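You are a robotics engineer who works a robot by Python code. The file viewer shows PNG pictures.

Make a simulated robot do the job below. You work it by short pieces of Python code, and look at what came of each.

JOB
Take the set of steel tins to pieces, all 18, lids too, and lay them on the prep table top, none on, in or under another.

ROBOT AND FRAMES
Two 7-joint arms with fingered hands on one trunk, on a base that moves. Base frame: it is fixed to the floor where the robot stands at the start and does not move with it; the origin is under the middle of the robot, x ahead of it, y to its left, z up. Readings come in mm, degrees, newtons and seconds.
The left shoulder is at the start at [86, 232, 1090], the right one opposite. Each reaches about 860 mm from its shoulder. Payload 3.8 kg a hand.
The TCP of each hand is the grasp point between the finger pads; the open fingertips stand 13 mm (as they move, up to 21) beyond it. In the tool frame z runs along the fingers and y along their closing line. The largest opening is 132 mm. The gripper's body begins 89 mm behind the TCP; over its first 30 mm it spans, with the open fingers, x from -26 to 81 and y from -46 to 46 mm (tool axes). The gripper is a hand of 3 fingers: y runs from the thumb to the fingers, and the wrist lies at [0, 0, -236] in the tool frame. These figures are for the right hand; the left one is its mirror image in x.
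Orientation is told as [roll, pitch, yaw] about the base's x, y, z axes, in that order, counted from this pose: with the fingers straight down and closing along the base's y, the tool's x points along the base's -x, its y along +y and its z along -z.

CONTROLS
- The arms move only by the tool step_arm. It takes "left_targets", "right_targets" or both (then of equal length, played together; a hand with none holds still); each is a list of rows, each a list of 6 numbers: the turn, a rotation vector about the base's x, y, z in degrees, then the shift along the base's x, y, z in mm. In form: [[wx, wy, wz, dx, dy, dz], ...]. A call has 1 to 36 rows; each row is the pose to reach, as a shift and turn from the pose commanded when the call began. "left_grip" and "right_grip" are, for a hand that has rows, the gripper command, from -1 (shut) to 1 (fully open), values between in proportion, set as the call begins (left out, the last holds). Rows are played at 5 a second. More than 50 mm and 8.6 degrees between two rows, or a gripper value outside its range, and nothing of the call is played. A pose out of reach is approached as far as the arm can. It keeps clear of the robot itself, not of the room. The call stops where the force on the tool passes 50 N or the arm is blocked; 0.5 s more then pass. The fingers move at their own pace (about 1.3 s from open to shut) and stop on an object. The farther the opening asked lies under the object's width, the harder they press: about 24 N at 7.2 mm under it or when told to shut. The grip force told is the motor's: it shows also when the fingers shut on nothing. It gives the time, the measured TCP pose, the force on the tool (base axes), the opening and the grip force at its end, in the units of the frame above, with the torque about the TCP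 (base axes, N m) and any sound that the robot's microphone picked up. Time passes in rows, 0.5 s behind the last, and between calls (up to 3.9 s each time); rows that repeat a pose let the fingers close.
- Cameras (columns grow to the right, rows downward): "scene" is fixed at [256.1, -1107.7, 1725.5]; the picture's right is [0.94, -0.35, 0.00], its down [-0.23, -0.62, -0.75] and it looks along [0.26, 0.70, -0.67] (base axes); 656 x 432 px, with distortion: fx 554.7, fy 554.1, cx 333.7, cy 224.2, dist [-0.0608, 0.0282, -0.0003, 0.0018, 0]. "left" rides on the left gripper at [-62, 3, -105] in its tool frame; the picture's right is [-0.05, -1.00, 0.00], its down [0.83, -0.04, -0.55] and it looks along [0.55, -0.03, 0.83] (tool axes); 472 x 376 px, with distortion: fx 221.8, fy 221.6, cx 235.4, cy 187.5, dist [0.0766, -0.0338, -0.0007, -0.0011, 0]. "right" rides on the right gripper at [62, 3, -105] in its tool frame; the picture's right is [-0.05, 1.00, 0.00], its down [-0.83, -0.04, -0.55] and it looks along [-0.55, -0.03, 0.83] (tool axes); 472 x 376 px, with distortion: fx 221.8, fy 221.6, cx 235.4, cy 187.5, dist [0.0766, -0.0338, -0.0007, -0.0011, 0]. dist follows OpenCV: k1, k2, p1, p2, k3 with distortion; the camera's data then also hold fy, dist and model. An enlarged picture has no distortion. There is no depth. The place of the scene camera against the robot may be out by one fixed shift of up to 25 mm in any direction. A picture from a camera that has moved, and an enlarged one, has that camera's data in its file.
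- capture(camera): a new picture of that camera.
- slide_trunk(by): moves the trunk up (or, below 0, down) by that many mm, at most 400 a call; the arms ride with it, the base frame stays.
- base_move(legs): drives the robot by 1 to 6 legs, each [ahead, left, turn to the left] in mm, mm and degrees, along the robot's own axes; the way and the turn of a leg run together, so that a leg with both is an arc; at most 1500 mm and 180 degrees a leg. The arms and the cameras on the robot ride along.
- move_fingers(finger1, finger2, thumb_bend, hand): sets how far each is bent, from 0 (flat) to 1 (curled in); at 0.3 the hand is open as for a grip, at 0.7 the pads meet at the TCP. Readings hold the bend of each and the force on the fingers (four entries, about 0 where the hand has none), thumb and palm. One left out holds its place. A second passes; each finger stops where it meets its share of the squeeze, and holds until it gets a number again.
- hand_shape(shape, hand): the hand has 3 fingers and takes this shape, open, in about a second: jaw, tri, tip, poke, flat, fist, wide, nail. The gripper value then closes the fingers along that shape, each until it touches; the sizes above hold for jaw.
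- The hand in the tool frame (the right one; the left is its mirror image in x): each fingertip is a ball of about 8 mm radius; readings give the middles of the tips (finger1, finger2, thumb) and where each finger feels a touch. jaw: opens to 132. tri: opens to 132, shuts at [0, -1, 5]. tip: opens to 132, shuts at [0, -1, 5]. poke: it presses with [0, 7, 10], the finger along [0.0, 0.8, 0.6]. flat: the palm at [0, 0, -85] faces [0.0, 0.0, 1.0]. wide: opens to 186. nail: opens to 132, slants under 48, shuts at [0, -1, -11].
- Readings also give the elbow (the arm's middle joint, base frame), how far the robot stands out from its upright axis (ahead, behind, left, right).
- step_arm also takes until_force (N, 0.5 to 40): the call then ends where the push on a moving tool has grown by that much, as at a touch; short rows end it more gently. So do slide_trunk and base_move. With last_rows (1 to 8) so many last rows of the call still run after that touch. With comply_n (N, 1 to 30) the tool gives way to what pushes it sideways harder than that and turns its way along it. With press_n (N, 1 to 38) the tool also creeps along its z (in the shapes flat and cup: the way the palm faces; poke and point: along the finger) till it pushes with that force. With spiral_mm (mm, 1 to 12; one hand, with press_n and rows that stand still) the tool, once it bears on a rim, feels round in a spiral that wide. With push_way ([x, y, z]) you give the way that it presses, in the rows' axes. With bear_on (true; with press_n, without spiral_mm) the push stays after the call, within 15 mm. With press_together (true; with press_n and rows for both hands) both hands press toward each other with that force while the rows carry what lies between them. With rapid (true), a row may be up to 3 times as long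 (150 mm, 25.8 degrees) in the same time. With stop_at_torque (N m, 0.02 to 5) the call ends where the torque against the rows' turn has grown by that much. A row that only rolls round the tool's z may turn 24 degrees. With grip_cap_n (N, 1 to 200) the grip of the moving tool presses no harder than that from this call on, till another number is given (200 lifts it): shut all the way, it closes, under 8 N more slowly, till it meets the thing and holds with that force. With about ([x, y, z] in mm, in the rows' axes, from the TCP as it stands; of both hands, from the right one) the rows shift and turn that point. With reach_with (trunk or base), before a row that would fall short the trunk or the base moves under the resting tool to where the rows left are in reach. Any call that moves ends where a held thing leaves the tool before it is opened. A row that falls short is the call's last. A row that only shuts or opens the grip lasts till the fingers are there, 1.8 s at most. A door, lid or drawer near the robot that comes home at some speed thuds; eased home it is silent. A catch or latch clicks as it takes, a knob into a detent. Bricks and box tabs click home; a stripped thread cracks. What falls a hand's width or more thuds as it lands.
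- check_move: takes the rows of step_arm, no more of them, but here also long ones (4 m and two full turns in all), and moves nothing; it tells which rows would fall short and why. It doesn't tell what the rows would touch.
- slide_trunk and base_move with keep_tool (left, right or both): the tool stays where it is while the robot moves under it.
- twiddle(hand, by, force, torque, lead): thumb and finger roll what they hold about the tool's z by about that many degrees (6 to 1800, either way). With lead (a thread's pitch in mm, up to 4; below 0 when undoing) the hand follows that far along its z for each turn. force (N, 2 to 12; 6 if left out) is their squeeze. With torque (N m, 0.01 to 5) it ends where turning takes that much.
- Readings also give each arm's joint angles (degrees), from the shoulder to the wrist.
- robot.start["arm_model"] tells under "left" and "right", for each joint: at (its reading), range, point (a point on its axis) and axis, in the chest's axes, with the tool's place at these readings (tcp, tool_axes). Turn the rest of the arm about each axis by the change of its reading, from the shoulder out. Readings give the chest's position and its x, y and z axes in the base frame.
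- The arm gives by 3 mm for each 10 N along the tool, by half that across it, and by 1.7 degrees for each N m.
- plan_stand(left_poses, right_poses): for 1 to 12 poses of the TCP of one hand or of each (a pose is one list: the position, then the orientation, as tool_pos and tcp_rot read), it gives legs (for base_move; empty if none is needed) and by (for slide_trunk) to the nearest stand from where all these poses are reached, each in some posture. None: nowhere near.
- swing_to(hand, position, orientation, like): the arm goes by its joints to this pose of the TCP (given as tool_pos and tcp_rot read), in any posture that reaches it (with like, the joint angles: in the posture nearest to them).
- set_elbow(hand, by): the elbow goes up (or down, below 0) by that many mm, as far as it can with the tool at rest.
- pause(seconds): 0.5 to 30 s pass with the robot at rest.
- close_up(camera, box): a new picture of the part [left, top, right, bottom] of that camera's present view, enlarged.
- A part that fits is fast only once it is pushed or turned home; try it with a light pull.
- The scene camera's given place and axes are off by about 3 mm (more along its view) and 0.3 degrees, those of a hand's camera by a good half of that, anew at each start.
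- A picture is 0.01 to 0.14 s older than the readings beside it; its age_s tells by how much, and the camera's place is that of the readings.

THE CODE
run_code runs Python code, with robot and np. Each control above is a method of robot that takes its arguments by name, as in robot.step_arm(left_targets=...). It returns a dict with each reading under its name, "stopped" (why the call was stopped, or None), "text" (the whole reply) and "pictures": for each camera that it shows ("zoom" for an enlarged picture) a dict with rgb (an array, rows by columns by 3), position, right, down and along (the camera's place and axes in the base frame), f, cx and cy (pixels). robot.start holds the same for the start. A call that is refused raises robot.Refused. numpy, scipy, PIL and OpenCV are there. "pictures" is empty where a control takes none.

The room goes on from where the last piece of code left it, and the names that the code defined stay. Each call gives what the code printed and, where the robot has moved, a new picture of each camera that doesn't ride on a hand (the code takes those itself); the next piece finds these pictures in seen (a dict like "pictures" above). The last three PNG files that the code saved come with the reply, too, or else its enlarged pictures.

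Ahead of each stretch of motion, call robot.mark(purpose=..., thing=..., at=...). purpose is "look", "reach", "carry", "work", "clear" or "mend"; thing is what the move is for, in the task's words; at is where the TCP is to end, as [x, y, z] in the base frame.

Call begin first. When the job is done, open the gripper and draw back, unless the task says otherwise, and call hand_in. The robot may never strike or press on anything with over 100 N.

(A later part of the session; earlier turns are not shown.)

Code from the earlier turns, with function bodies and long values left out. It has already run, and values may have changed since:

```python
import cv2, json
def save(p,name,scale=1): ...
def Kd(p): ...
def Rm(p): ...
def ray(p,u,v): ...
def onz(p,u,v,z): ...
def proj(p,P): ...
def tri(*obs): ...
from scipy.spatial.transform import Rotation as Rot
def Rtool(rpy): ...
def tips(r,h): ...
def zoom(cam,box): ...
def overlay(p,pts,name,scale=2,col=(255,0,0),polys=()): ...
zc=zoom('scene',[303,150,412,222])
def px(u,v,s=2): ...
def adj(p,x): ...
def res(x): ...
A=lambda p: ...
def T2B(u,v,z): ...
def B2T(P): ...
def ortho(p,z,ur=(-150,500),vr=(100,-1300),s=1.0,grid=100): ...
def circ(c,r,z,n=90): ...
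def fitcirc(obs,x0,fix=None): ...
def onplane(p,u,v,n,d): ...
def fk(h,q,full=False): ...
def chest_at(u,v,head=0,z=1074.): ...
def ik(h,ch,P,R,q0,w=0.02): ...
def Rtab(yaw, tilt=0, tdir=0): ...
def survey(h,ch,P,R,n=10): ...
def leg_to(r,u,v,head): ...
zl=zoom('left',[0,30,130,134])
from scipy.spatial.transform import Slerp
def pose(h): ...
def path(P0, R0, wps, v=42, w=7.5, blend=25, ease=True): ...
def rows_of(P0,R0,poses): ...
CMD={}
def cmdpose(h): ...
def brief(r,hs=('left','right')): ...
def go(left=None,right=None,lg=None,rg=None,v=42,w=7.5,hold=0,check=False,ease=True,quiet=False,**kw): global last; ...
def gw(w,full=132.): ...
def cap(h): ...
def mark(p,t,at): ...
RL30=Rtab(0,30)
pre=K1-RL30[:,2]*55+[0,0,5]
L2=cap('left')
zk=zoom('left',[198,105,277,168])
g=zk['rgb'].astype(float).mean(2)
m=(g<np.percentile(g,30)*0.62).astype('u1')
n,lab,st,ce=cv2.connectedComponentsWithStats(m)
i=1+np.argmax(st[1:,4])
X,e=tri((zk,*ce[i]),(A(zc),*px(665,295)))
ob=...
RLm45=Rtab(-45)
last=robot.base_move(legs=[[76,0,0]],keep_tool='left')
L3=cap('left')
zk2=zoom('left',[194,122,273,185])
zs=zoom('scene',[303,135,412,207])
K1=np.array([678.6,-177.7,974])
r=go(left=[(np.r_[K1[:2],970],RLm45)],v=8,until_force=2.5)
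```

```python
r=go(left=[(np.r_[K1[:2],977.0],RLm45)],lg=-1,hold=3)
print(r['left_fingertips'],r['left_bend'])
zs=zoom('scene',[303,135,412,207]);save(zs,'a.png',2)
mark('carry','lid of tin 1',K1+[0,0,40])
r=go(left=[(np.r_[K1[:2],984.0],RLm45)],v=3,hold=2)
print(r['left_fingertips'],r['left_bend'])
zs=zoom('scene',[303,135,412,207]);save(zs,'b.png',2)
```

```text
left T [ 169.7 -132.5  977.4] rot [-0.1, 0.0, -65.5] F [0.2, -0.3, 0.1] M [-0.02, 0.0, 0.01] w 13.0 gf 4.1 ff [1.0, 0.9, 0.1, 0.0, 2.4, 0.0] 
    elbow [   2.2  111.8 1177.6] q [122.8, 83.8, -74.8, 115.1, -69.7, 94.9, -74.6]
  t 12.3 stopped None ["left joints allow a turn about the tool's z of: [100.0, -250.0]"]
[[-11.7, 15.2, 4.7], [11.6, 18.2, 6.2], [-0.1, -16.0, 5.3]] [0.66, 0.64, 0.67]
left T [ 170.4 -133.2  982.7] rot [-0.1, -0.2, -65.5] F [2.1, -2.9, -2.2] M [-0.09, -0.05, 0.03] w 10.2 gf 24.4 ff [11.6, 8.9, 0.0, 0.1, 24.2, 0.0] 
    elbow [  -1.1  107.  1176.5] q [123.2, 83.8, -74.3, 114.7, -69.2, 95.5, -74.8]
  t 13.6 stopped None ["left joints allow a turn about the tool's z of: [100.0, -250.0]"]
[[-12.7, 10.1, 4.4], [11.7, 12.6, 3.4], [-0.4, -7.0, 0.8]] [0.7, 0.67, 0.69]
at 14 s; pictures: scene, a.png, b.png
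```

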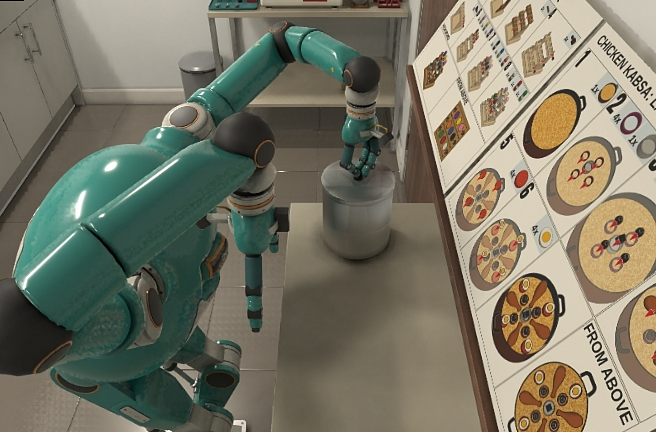

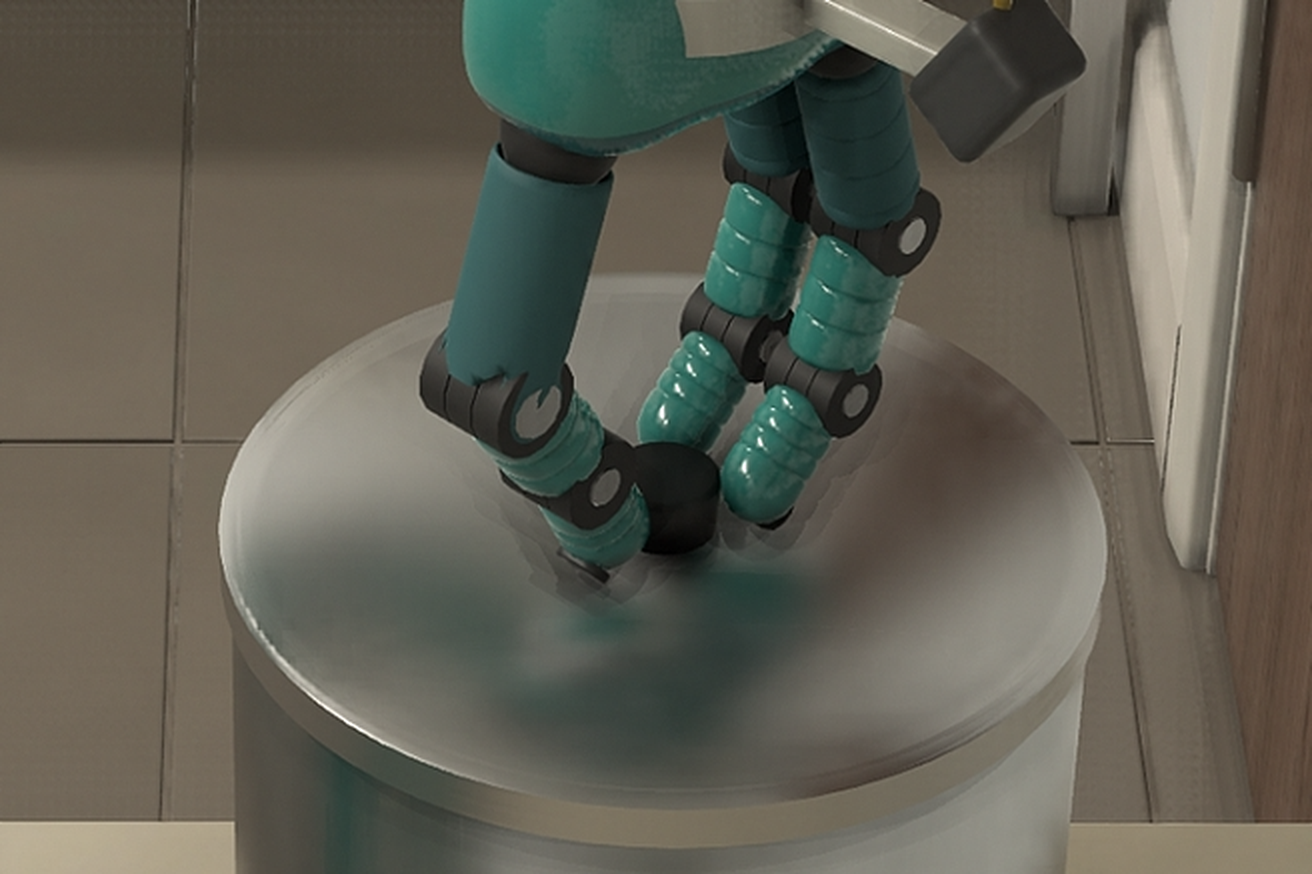

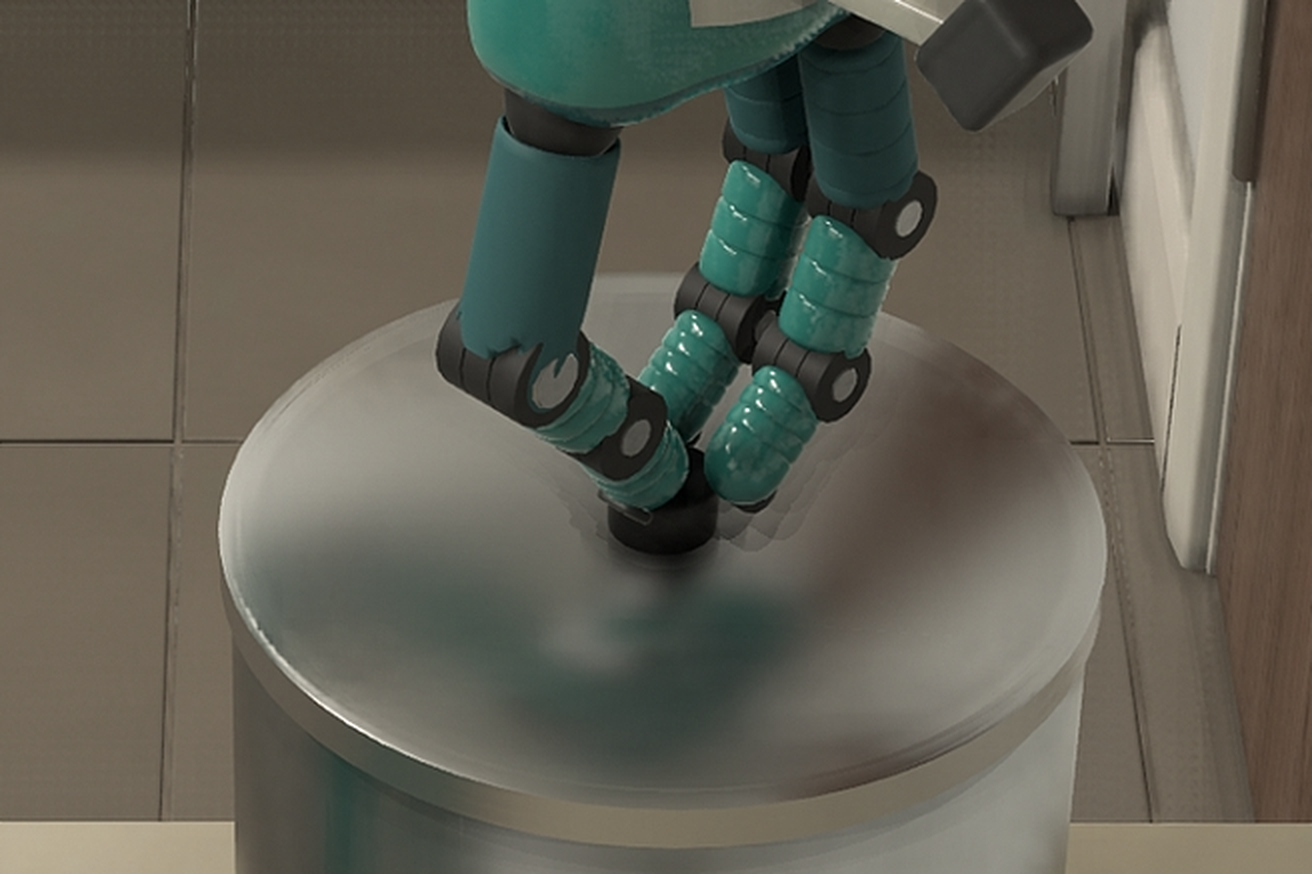

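```python
mark('mend','lid of tin 1',K1+[0,0,2])
r=go(left=[(np.r_[K1[:2],983.0],RLm45)],lg=gw(30),hold=1,quiet=True)
print(r['left_fingertips'],r['left_gripper_width'])
r=go(left=[(np.r_[K1[:2],975.5],RLm45)],v=8)
print(r['left_fingertips'])
r=go(left=[],lg=-1,hold=7,press_n=4)
print(r['left_fingertips'],r['left_bend'])
print(r['text'][-900:])
zs=zoom('scene',[303,135,412,207]);save(zs,'a.png',2)
zk2=zoom('left',[180,130,300,226]);save(zk2,'b.png',2)
```

```text
[[-12.3, 22.8, 5.2], [12.7, 23.1, 5.3], [0.6, -25.3, 4.2]] 31.7
left T [ 170.4 -131.8  976.6] rot [0.0, -0.1, -65.3] F [-0.5, 1.5, 3.6] M [0.03, -0.04, -0.01] w 31.3 gf 0.0 ff [1.3, 0.9, 0.1, 0.0, 0.9, 0.0] 
    elbow [   1.4  111.4 1177.8] q [122.4, 83.9, -74.5, 115.2, -70.0, 94.9, -74.6]
  t 15.2 stopped None ["left joints allow a turn about the tool's z of: [100.0, -250.0]"]
[[-12.3, 22.8, 5.2], [12.7, 23.1, 5.3], [0.1, -24.4, 4.7]]
left T [ 170.6 -132.   976.8] rot [-0.1, 0.0, -65.4] F [2.3, 1.4, 0.7] M [0.02, -0.02, -0.04] w 14.2 gf 24.5 ff [9.9, 14.1, 0.0, 0.1, 19.4, 0.0] 
    elbow [  -0.6  109.9 1173.5] q [122.5, 83.8, -74.4, 115.2, -69.9, 95.0, -74.7]
  t 17.2 stopped None ["left joints allow a turn about the tool's z of: [100.0, -250.0]"]
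[[-12.4, 12.2, 4.0], [12.0, 14.2, 4.9], [0.0, -15.0, 3.4]] [0.68, 0.66, 0.65]
2, -69.9, 95.0, -74.7]
left_elbow: [602.9, 109.0, 1173.5]
right_tool_pos: [367.5, -560.3, 1130.8]
right_tcp_rot: [0.0, -0.1, -20.7]
right_contact_force: [0.0, -0.1, -0.1]
right_mean force: [-0.02, 0.08, 0.13]
right_moment: [-0.02, 0.01, -0.02]
right_gripper_width: 132.0
right_grasp_force: 0.0
right_shape: jaw
right_bend: [0.3, 0.3, 0.3]
right_finger forces: [0.0, 0.0, 0.1, 0.0, 0.0, 0.0]
right_fingertips: [[12.2, 74.2, 5.2], [-11.9, 73.9, 5.2], [0.7, -75.0, 4.5]]
right_joint angles: [37.0, 137.8, 32.3, 116.9, -30.2, 96.7, 141.9]
right_elbow: [109.8, -699.4, 1308.2]
left joints allow a turn about the tool's z of: [100.0, -250.0]
trunk travel left (down, up): [-374.0, 108.0]
robot x, y, heading: [177.0, -237.4, -20.7]
stands out: [520.0, 280.0, 548.0, 529.0]
chest position: [215.7, -255.1, 1072.3]
chest axes: [[0.8344, -0.3148, -0.4525], [0.353, 0.9356, -0.0001], [0.4234, -0.1596, 0.8918]]
at 17 s; pictures: scene, a.png, b.png
```

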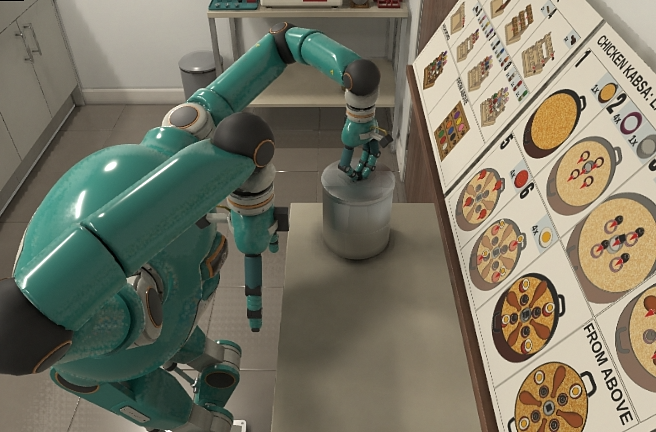

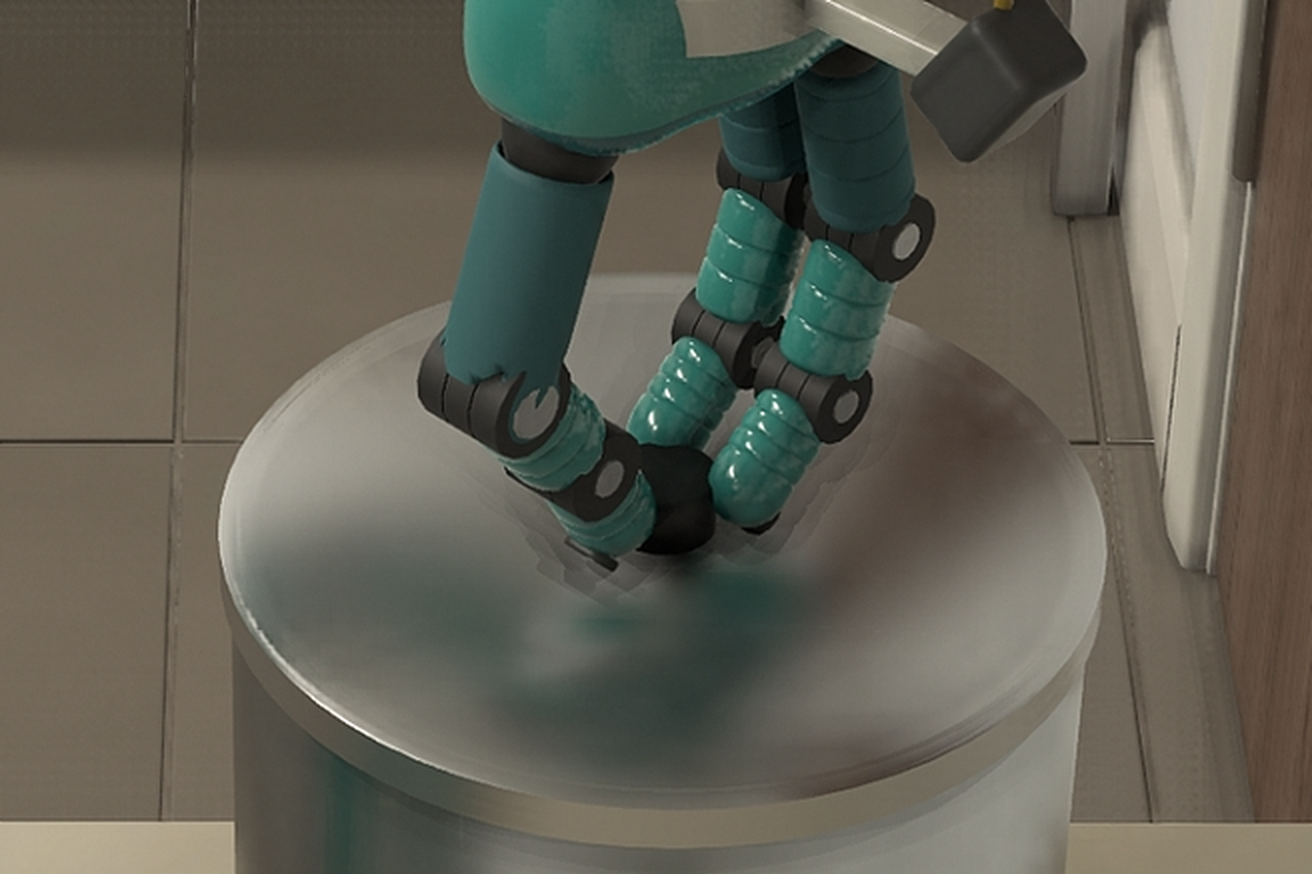

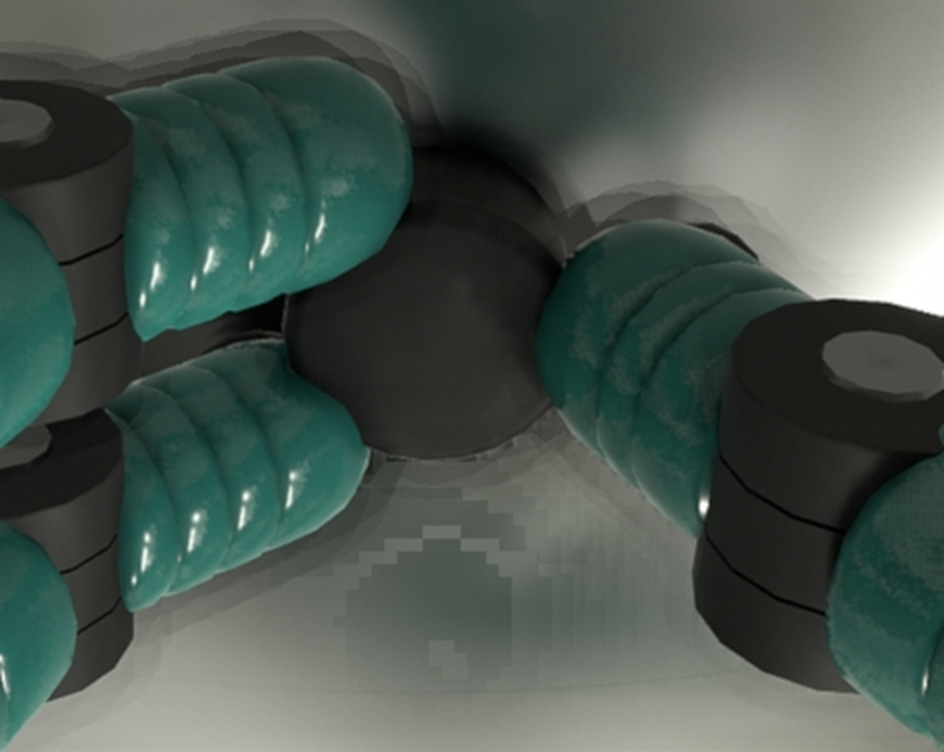

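```python
mark('carry','lid of tin 1',K1+[0,0,40])
P0,R0_=pose('left')
for dz in(2.5,5.5):
    r=go(left=[(P0+[0,0,dz],RLm45)],v=3,hold=2,quiet=True)
    print(dz,r['left_tool_pos'],r.get('left_mean force'),r['left_contact_force'],r['left_fingertips'],r['left_gripper_width'],r['left_grasp_force'],r['left_finger forces'])
    if r['stopped'] or r['left_gripper_width']<12.5: break
zs=zoom('scene',[303,135,412,207]);save(zs,'a.png',2)
zs=zoom('scene',[303,200,412,272]);save(zs,'b.png',2)
```

```text
2.5 [679.2, -177.3, 977.0] [0.85, 0.34, -1.77] [1.2, 1.2, -2.1] [[-12.4, 12.2, 4.0], [12.0, 14.2, 4.9], [0.0, -15.0, 3.4]] 14.2 23.9 [9.5, 12.4, 0.0, 0.1, 19.1, 0.0]
5.5 [680.5, -177.2, 981.7] [3.11, -0.06, -0.03] [4.2, 0.4, 0.6] [[-11.8, 8.4, 3.6], [12.7, 12.6, 5.1], [0.7, -8.9, 0.9]] 12.3 24.1 [13.4, 13.4, 0.1, 0.0, 25.2, 0.0]
at 19 s; pictures: scene, a.png, b.png
```

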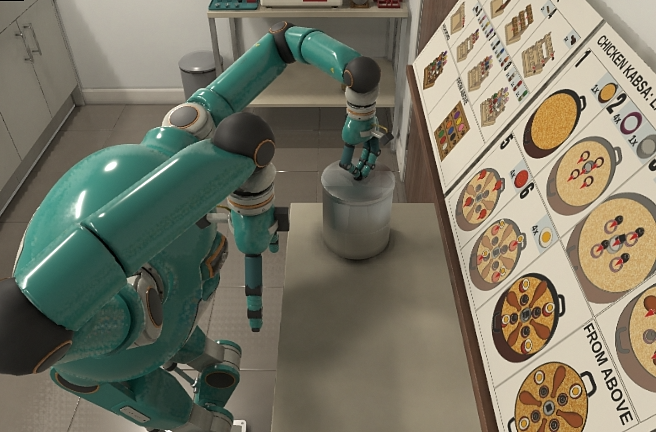

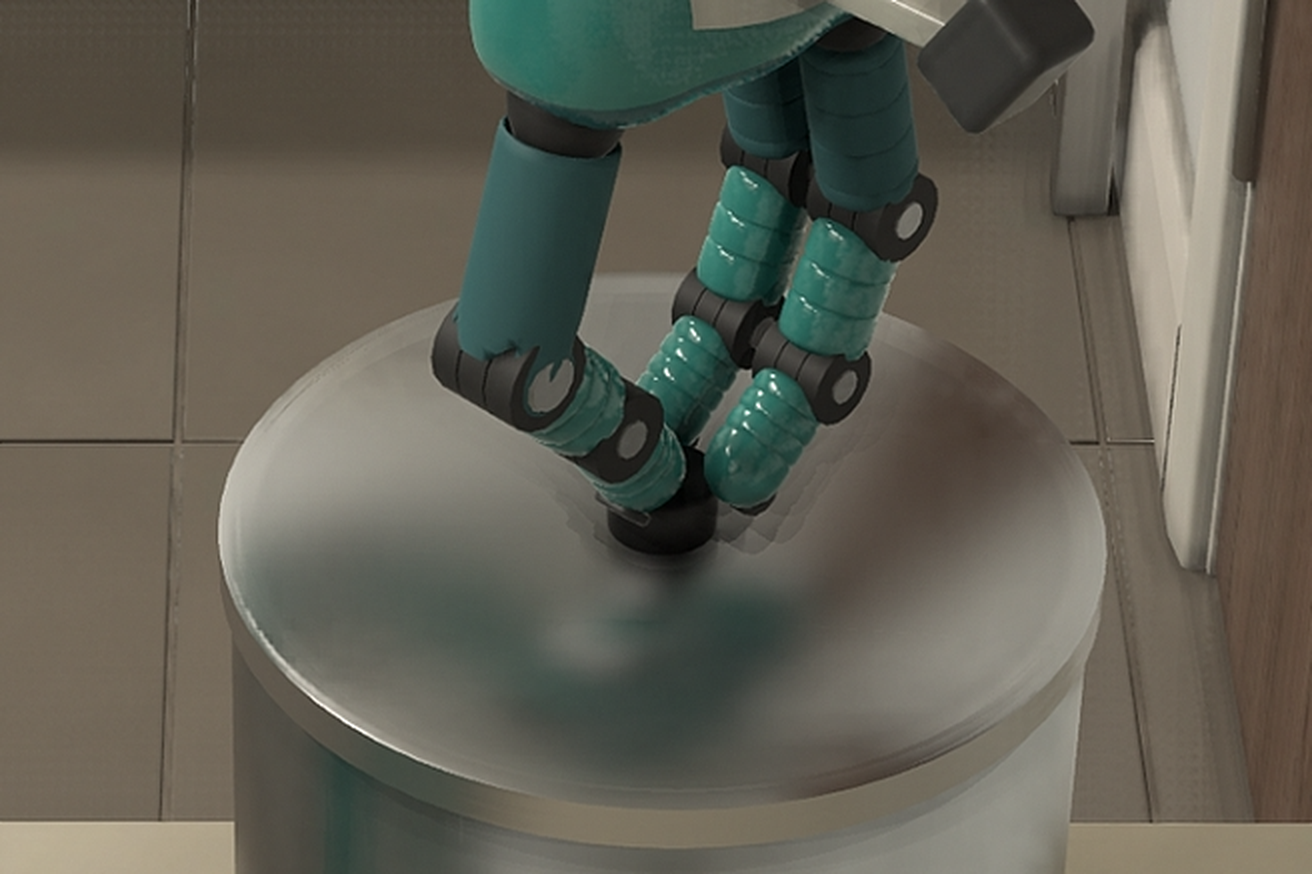

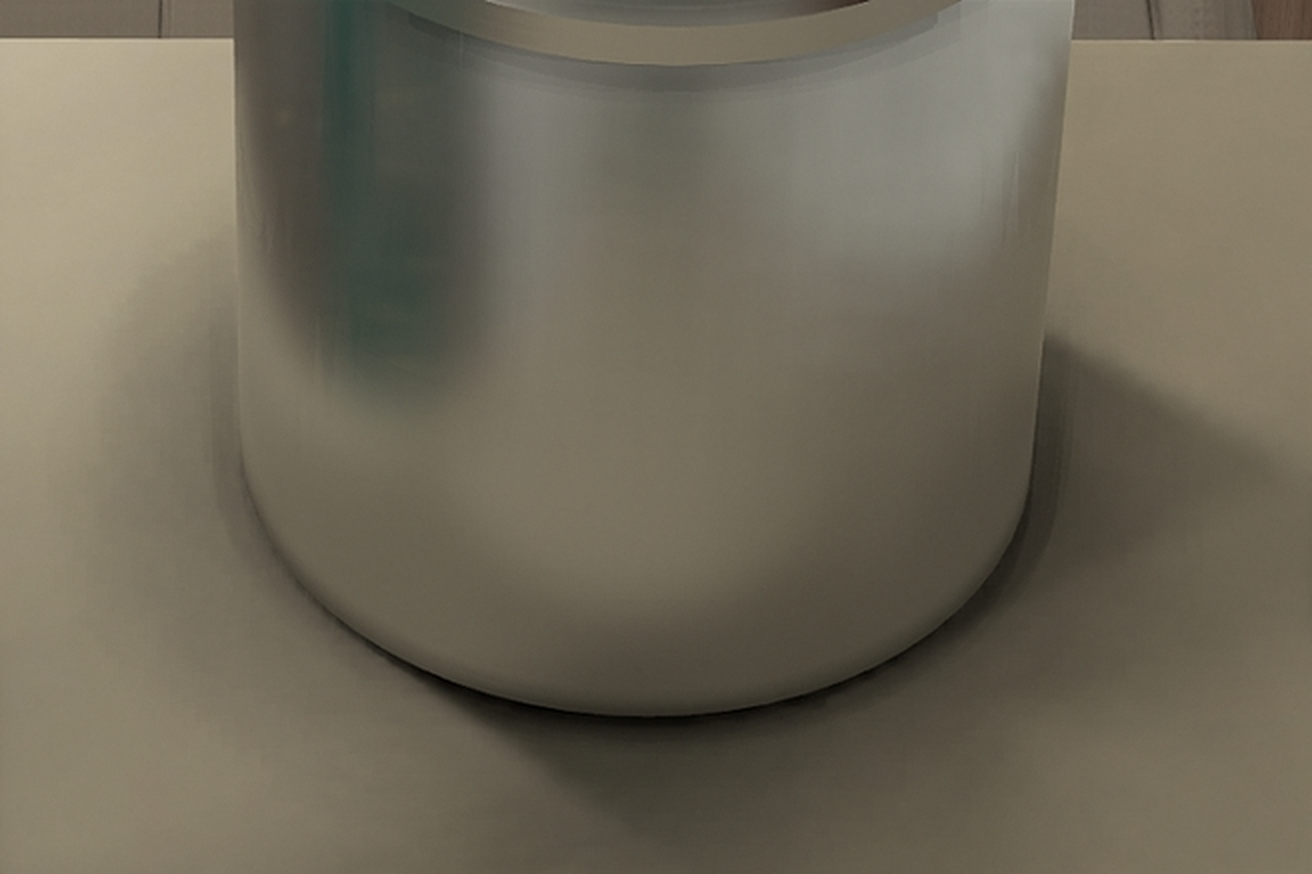

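```python
mark('mend','lid of tin 1',K1+[0,0,-10])
r=go(left=[(np.r_[K1[:2],986.0],RLm45)],lg=gw(35),quiet=True)
last=robot.hand_shape(shape='nail',hand='left');print(last['left_fingertips'],last['left_bend'],last['left_gripper_width'])
r=go(left=[(np.r_[K1[:2],981.0],RLm45)],lg=gw(32),hold=4)
print(r['left_fingertips'],r['left_bend'])
zs=zoom('scene',[303,135,412,207]);overlay(A(zs),np.r_[tips(last,'left'),[K1]],'a.png')
zk2=zoom('left',[160,110,310,230]);overlay(zk2,np.r_[tips(last,'left'),[K1]],'b.png')
```

```text
[[-12.1, 72.2, 6.1], [12.7, 72.8, 6.1], [0.5, -72.8, 5.0]] [0.31, 0.31, 0.32] 131.9
left T [ 169.3 -134.1  980.6] rot [-0.1, -0.1, -65.5] F [0.0, -0.3, -0.3] M [0.05, -0.03, 0.0] w 56.0 gf 0.1 ff [0.0, 0.0, 0.1, 0.0, 0.0, 0.1] 
    elbow [   0.7  109.2 1178. ] q [122.6, 83.8, -74.0, 115.1, -69.5, 95.4, -74.5]
  t 21.8 stopped None ["left joints allow a turn about the tool's z of: [100.0, -250.0]"]
[[-12.0, 29.1, -10.0], [11.9, 30.8, -9.5], [-0.3, -43.0, 0.6]] [0.61, 0.6, 0.45]
at 22 s; pictures: scene, a.png, b.png
```

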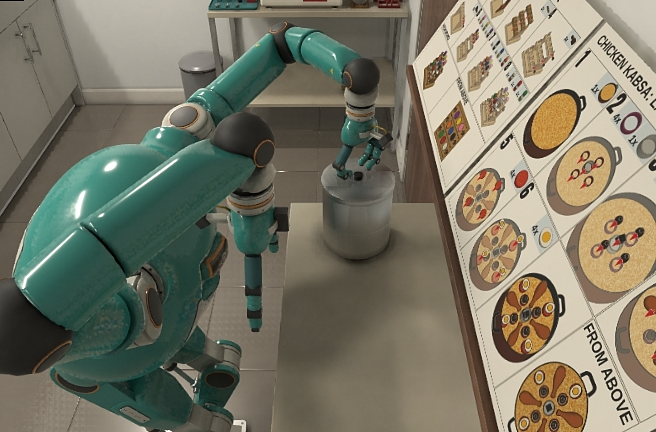

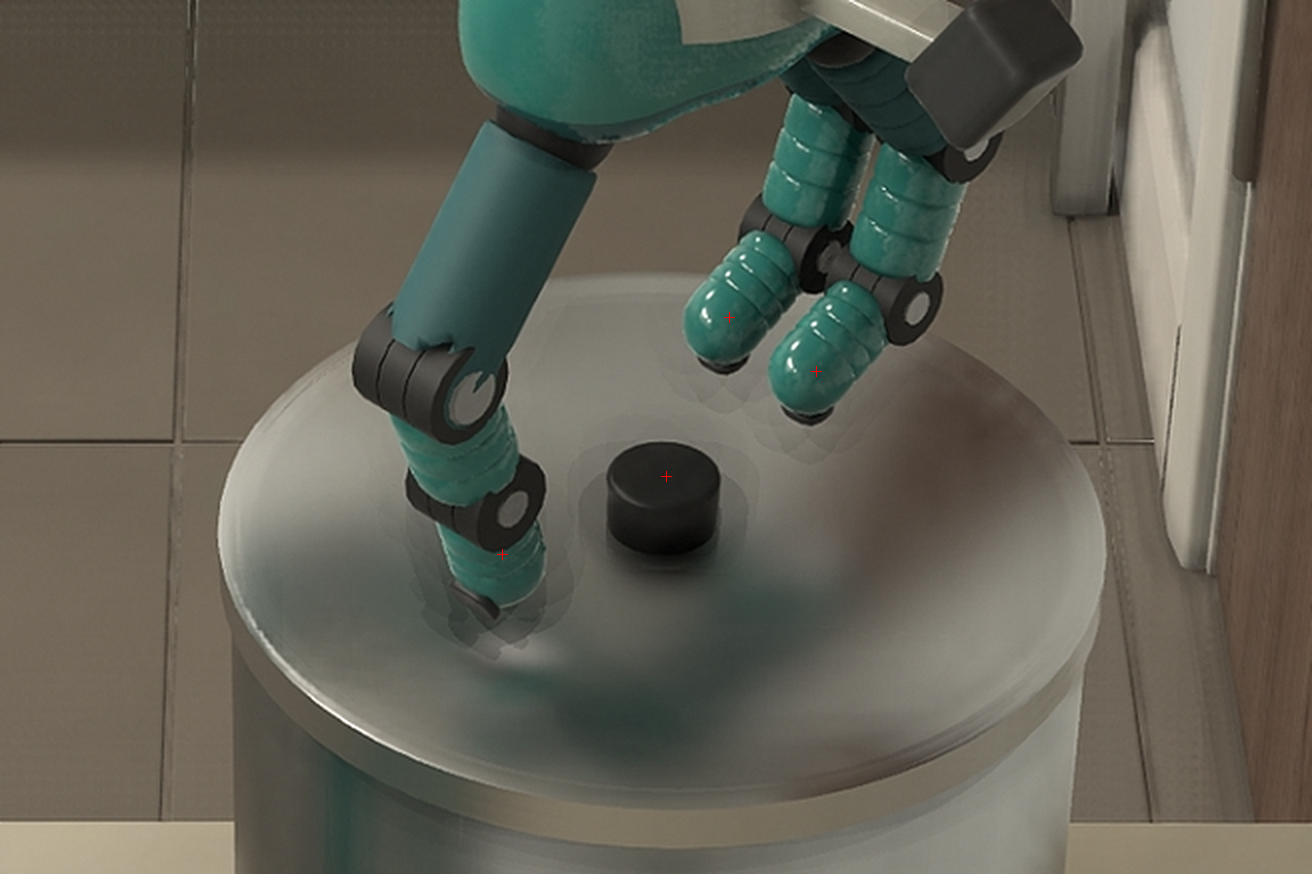

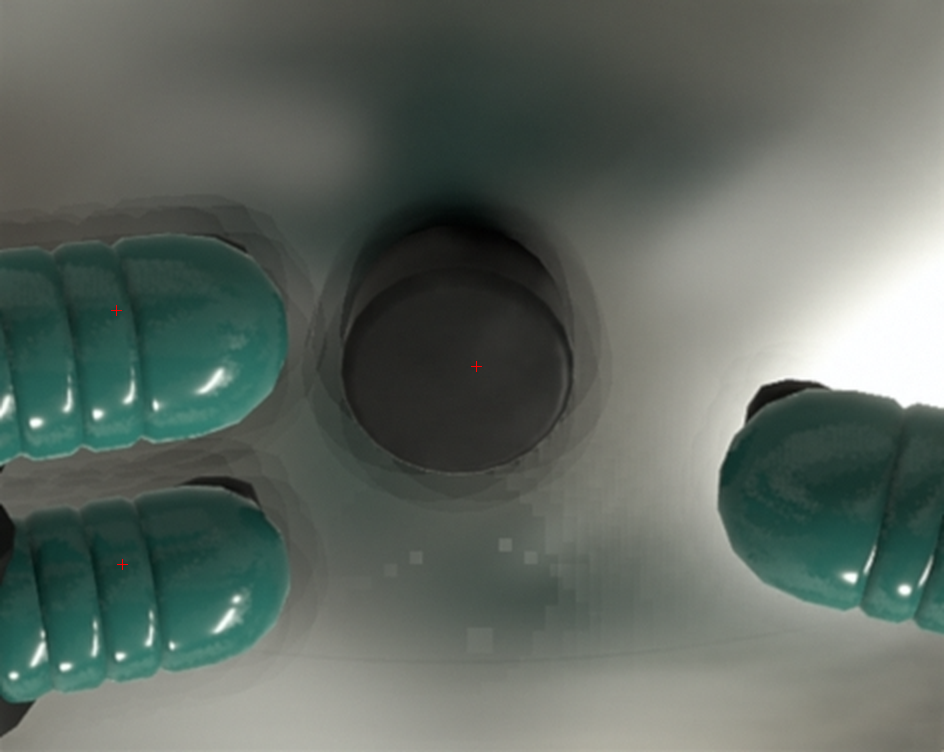

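```python
r=go(left=[(np.r_[K1[:2],956.0],RLm45)],v=8,until_force=3)
print(r['left_fingertips'],r['left_bend'])
zs=zoom('scene',[303,135,412,207]);overlay(A(zs),np.r_[tips(last,'left'),[K1]],'a.png')
zk2=zoom('left',[160,110,310,230]);overlay(zk2,np.r_[tips(last,'left'),[K1]],'b.png')
```

```text
left T [ 170.9 -133.8  959.7] rot [-0.1, -0.1, -65.5] F [0.0, 0.1, 1.3] M [-0.01, -0.03, 0.0] w 32.5 gf 0.0 ff [1.1, 0.0, 0.0, 0.0, 0.1, 0.0] 
    elbow [   4.1  110.6 1170.9] q [120.1, 83.9, -74.4, 116.6, -71.5, 93.1, -74.0]
  t 24.1 stopped stopped in row 5 (left hand): the force on the tool changed by as much as was asked; the commanded pose now lies on the row's line, as far along as the tool got ["left joints allow a turn about the tool's z of: [100.0, -250.0]", "stopped in row 5 (left hand): the force on the tool changed by as much as was asked; the commanded pose now lies on the row's line, as far along as the tool got"]
[[-12.4, 23.8, -11.7], [11.5, 24.1, -10.6], [0.3, -24.4, -11.9]] [0.65, 0.65, 0.49]
at 24 s; pictures: scene, a.png, b.png
```

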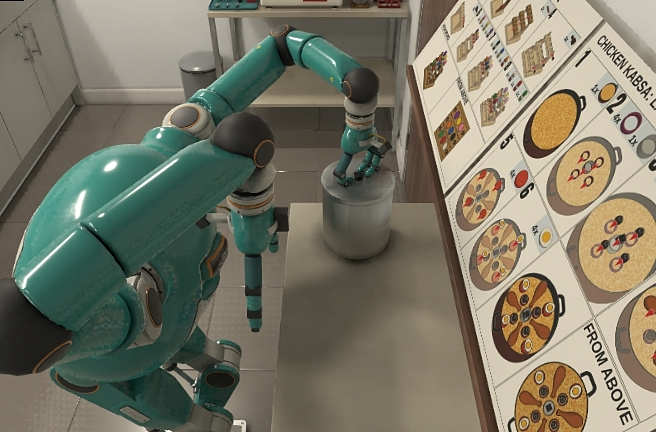

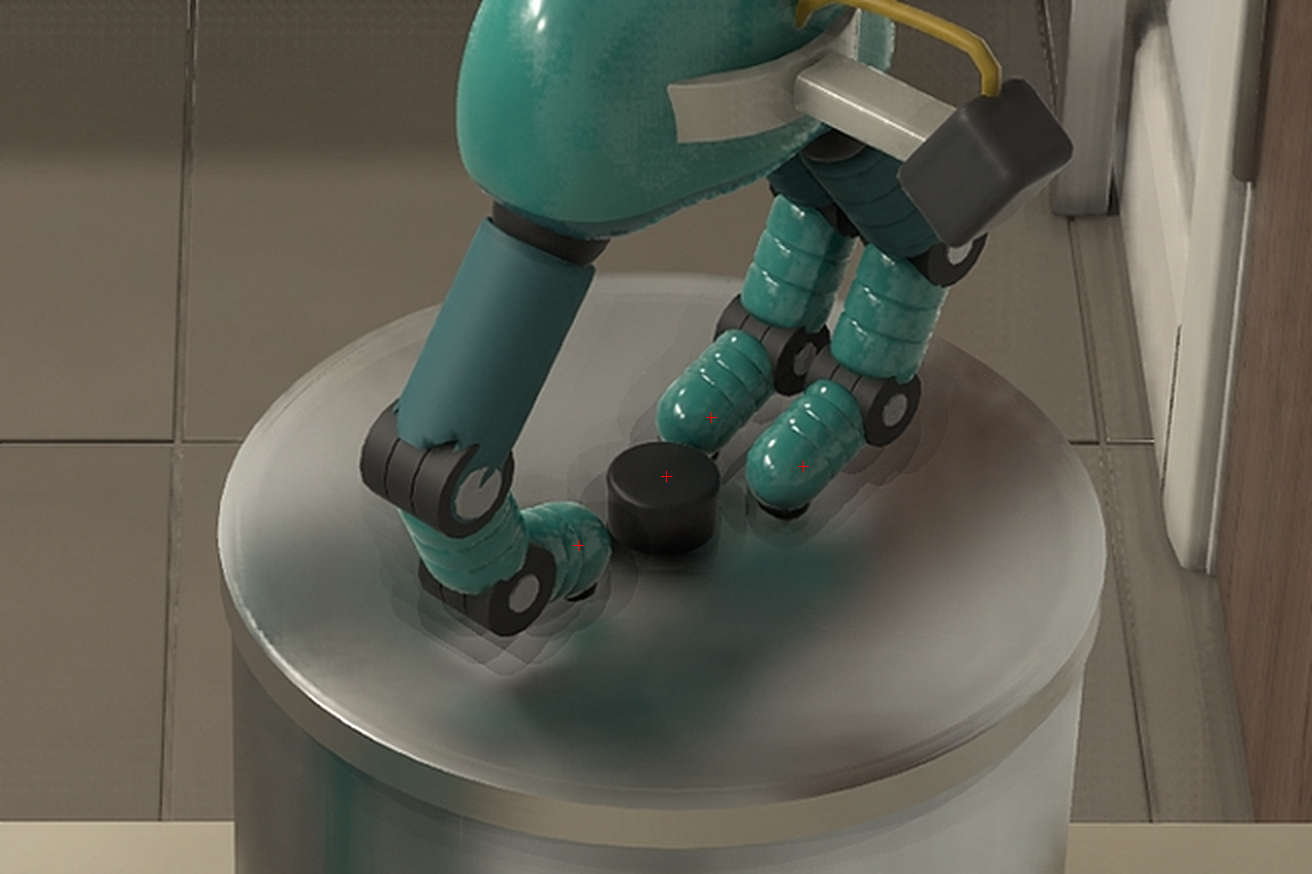

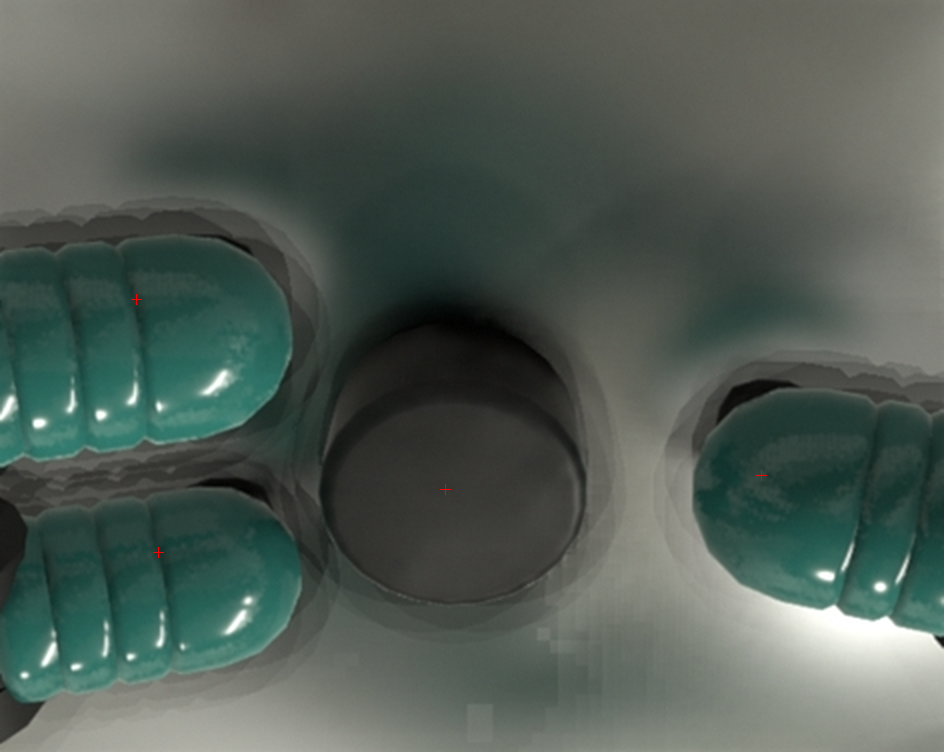

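```python
def line(r,h='left'):
    print(np.round(B2T(r[h+'_tool_pos']),1),'mF',r.get(h+'_mean force'),'F',r[h+'_contact_force'],'tips',r[h+'_fingertips'],'w',r[h+'_gripper_width'],'gf',r[h+'_grasp_force'],r[h+'_finger forces'],r['stopped'] or '',[l for l in r['text'].split('\n') if 'sound' in l or 'heard' in l])
r=go(left=[],lg=-1,hold=7,press_n=6,quiet=True);line(r)
zs=zoom('scene',[303,135,412,207]);save(zs,'a.png',2)
mark('work','lid of tin 1',K1+[0,0,10])
P0,_=pose('left')
r=go(left=[(P0+[0,0,2.5],RLm45)],v=3,hold=1,quiet=True);line(r)
w0=r['left_gripper_width']
for k in range(1,6):
    r=go(left=[(P0+[0,0,2.5+1.5*k],RLm45)],v=3,hold=1,quiet=True);line(r)
    if r['stopped'] or r['left_gripper_width']<w0-2: break
zs=zoom('scene',[303,135,412,207]);save(zs,'b.png',2)
```

```text
[ 169.3 -132.6  958.8] mF [1.07, 0.33, 5.38] F [0.0, 0.1, 6.3] tips [[-12.1, 13.7, -11.8], [12.4, 16.5, -11.5], [0.0, -13.4, -12.9]] w 14.6 gf 24.3 [13.0, 10.5, 0.0, 0.0, 21.3, 0.0]  []
[ 169.3 -132.5  959.1] mF None F [0.4, -0.5, 2.2] tips [[-12.0, 14.2, -11.2], [12.4, 16.5, -11.5], [0.0, -13.4, -12.9]] w 14.3 gf 24.3 [13.1, 9.6, 0.0, 0.0, 20.2, 0.1]  []
[ 171.9 -133.   959.2] mF None F [1.5, -1.8, 0.5] tips [[-12.0, 14.2, -11.2], [11.8, 16.3, -11.3], [0.0, -13.4, -12.9]] w 13.9 gf 23.9 [13.1, 9.1, 0.0, 0.0, 17.9, 0.1]  []
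[ 171.9 -133.   959.5] mF None F [0.4, -1.0, -2.7] tips [[-12.0, 14.2, -11.2], [11.8, 16.3, -11.3], [-0.1, -14.2, -12.1]] w 13.3 gf 24.4 [11.7, 9.0, 0.1, 0.1, 18.1, 0.0]  []
[ 169.8 -132.2  960.7] mF None F [-0.6, 0.2, -5.6] tips [[-12.0, 14.2, -11.2], [11.8, 16.3, -11.3], [0.0, -15.4, -12.3]] w 12.8 gf 23.9 [10.7, 8.7, 0.1, 0.1, 17.7, 0.0]  []
[ 169.5 -132.3  961.2] mF None F [1.1, -2.9, -9.5] tips [[-10.7, 14.1, -10.2], [11.8, 16.3, -11.3], [0.4, -14.6, -13.6]] w 12.0 gf 24.0 [11.1, 8.4, 0.1, 0.0, 16.6, 0.1]  []
at 29 s; pictures: scene, a.png, b.png
```

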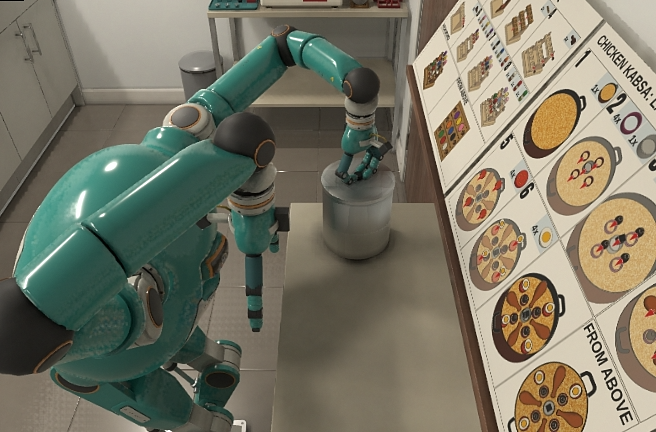

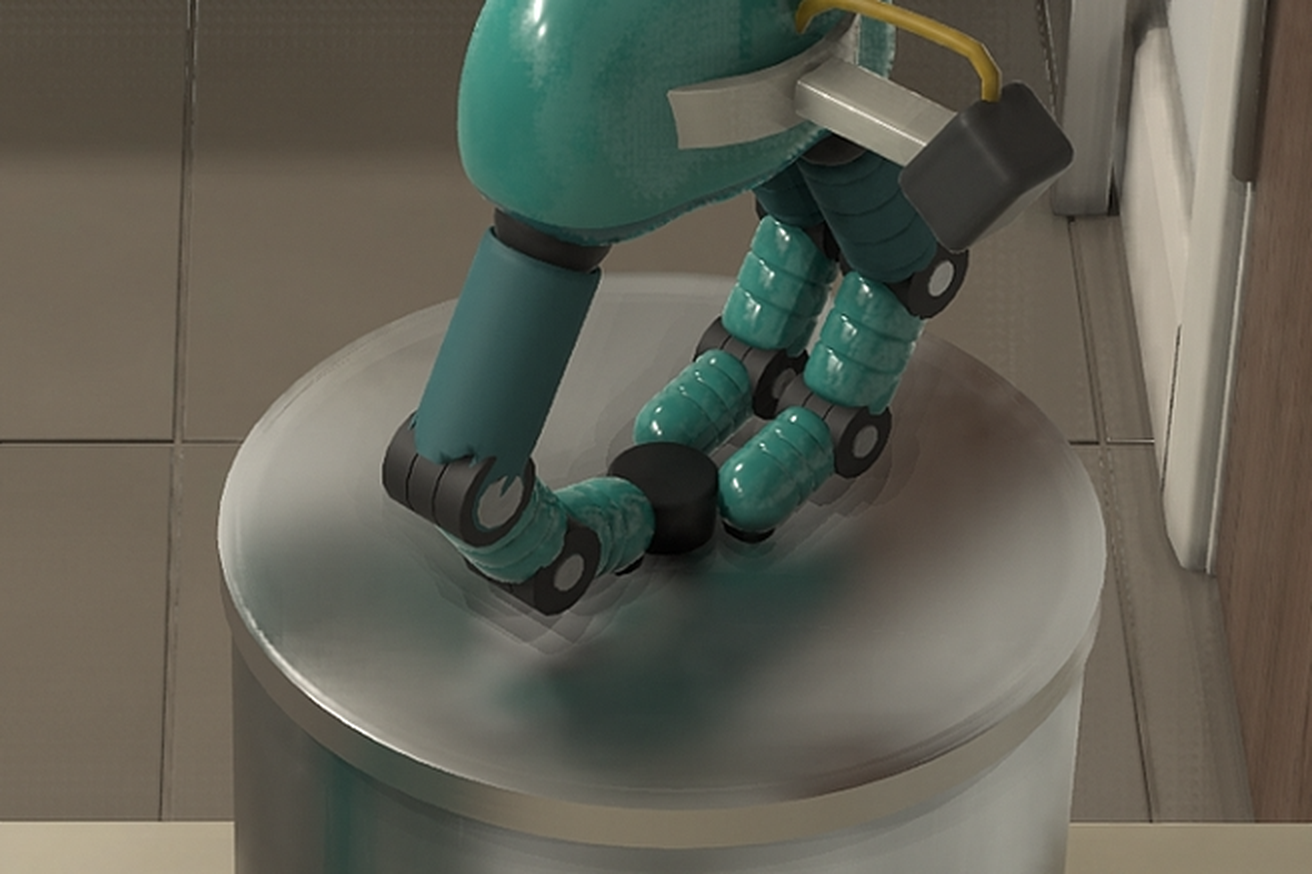

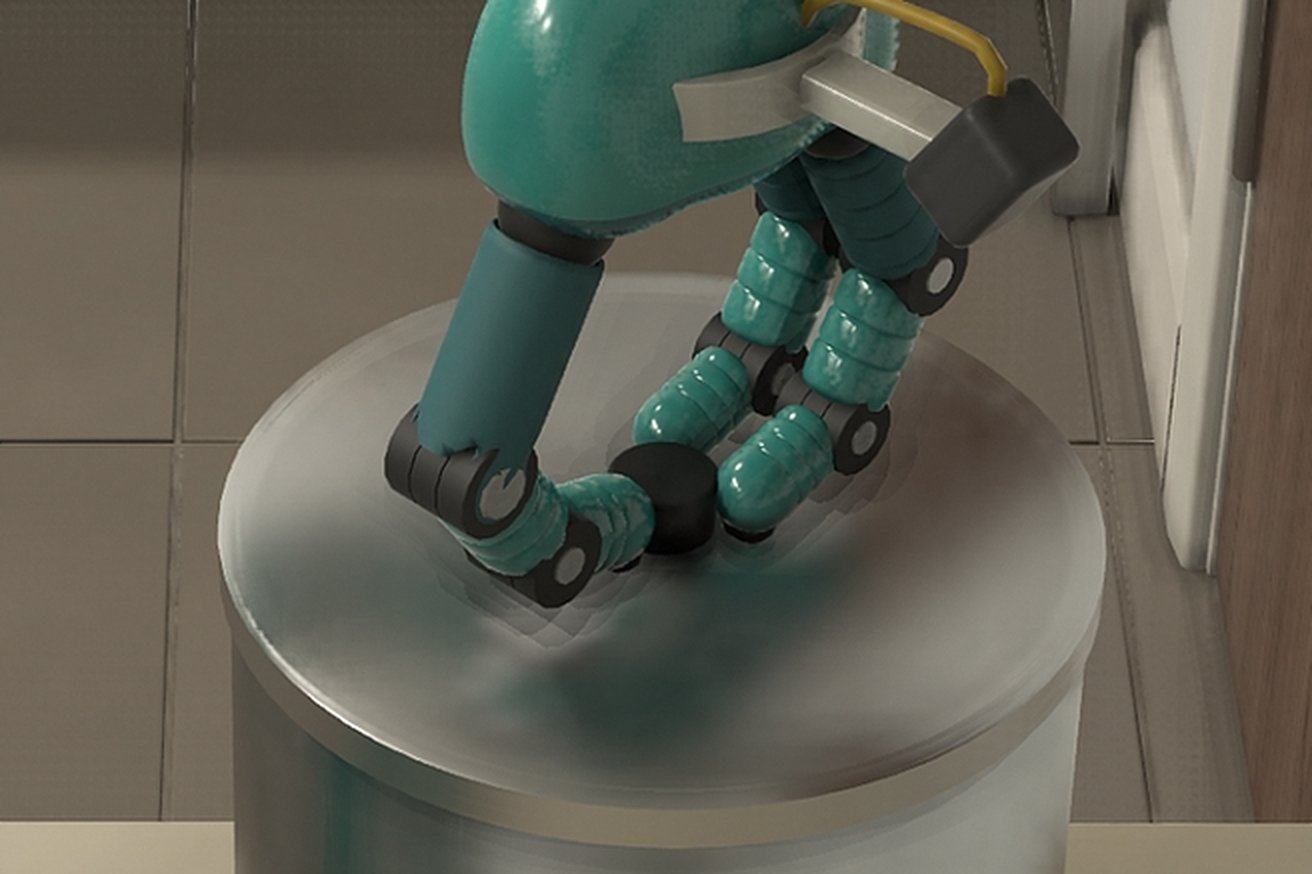

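```python
for k in range(5,9):
    r=go(left=[(P0+[0,0,2.5+1.5*k],RLm45)],v=3,hold=1,quiet=True);line(r)
    if r['stopped'] or r['left_contact_force'][2]>-7: break
zs=zoom('scene',[303,135,412,207]);save(zs,'a.png',2)
zs=zoom('scene',[303,200,412,272]);save(zs,'b.png',2)
```

```text
[ 170.  -133.9  972.2] mF None F [0.6, 0.1, -1.2] tips [[-10.7, 14.1, -10.2], [11.8, 16.3, -11.3], [0.1, -14.5, -13.0]] w 12.4 gf 24.1 [11.9, 11.4, 0.0, 0.0, 20.8, 0.0]  ['heard: pop']
at 30 s; pictures: scene, a.png, b.png
```

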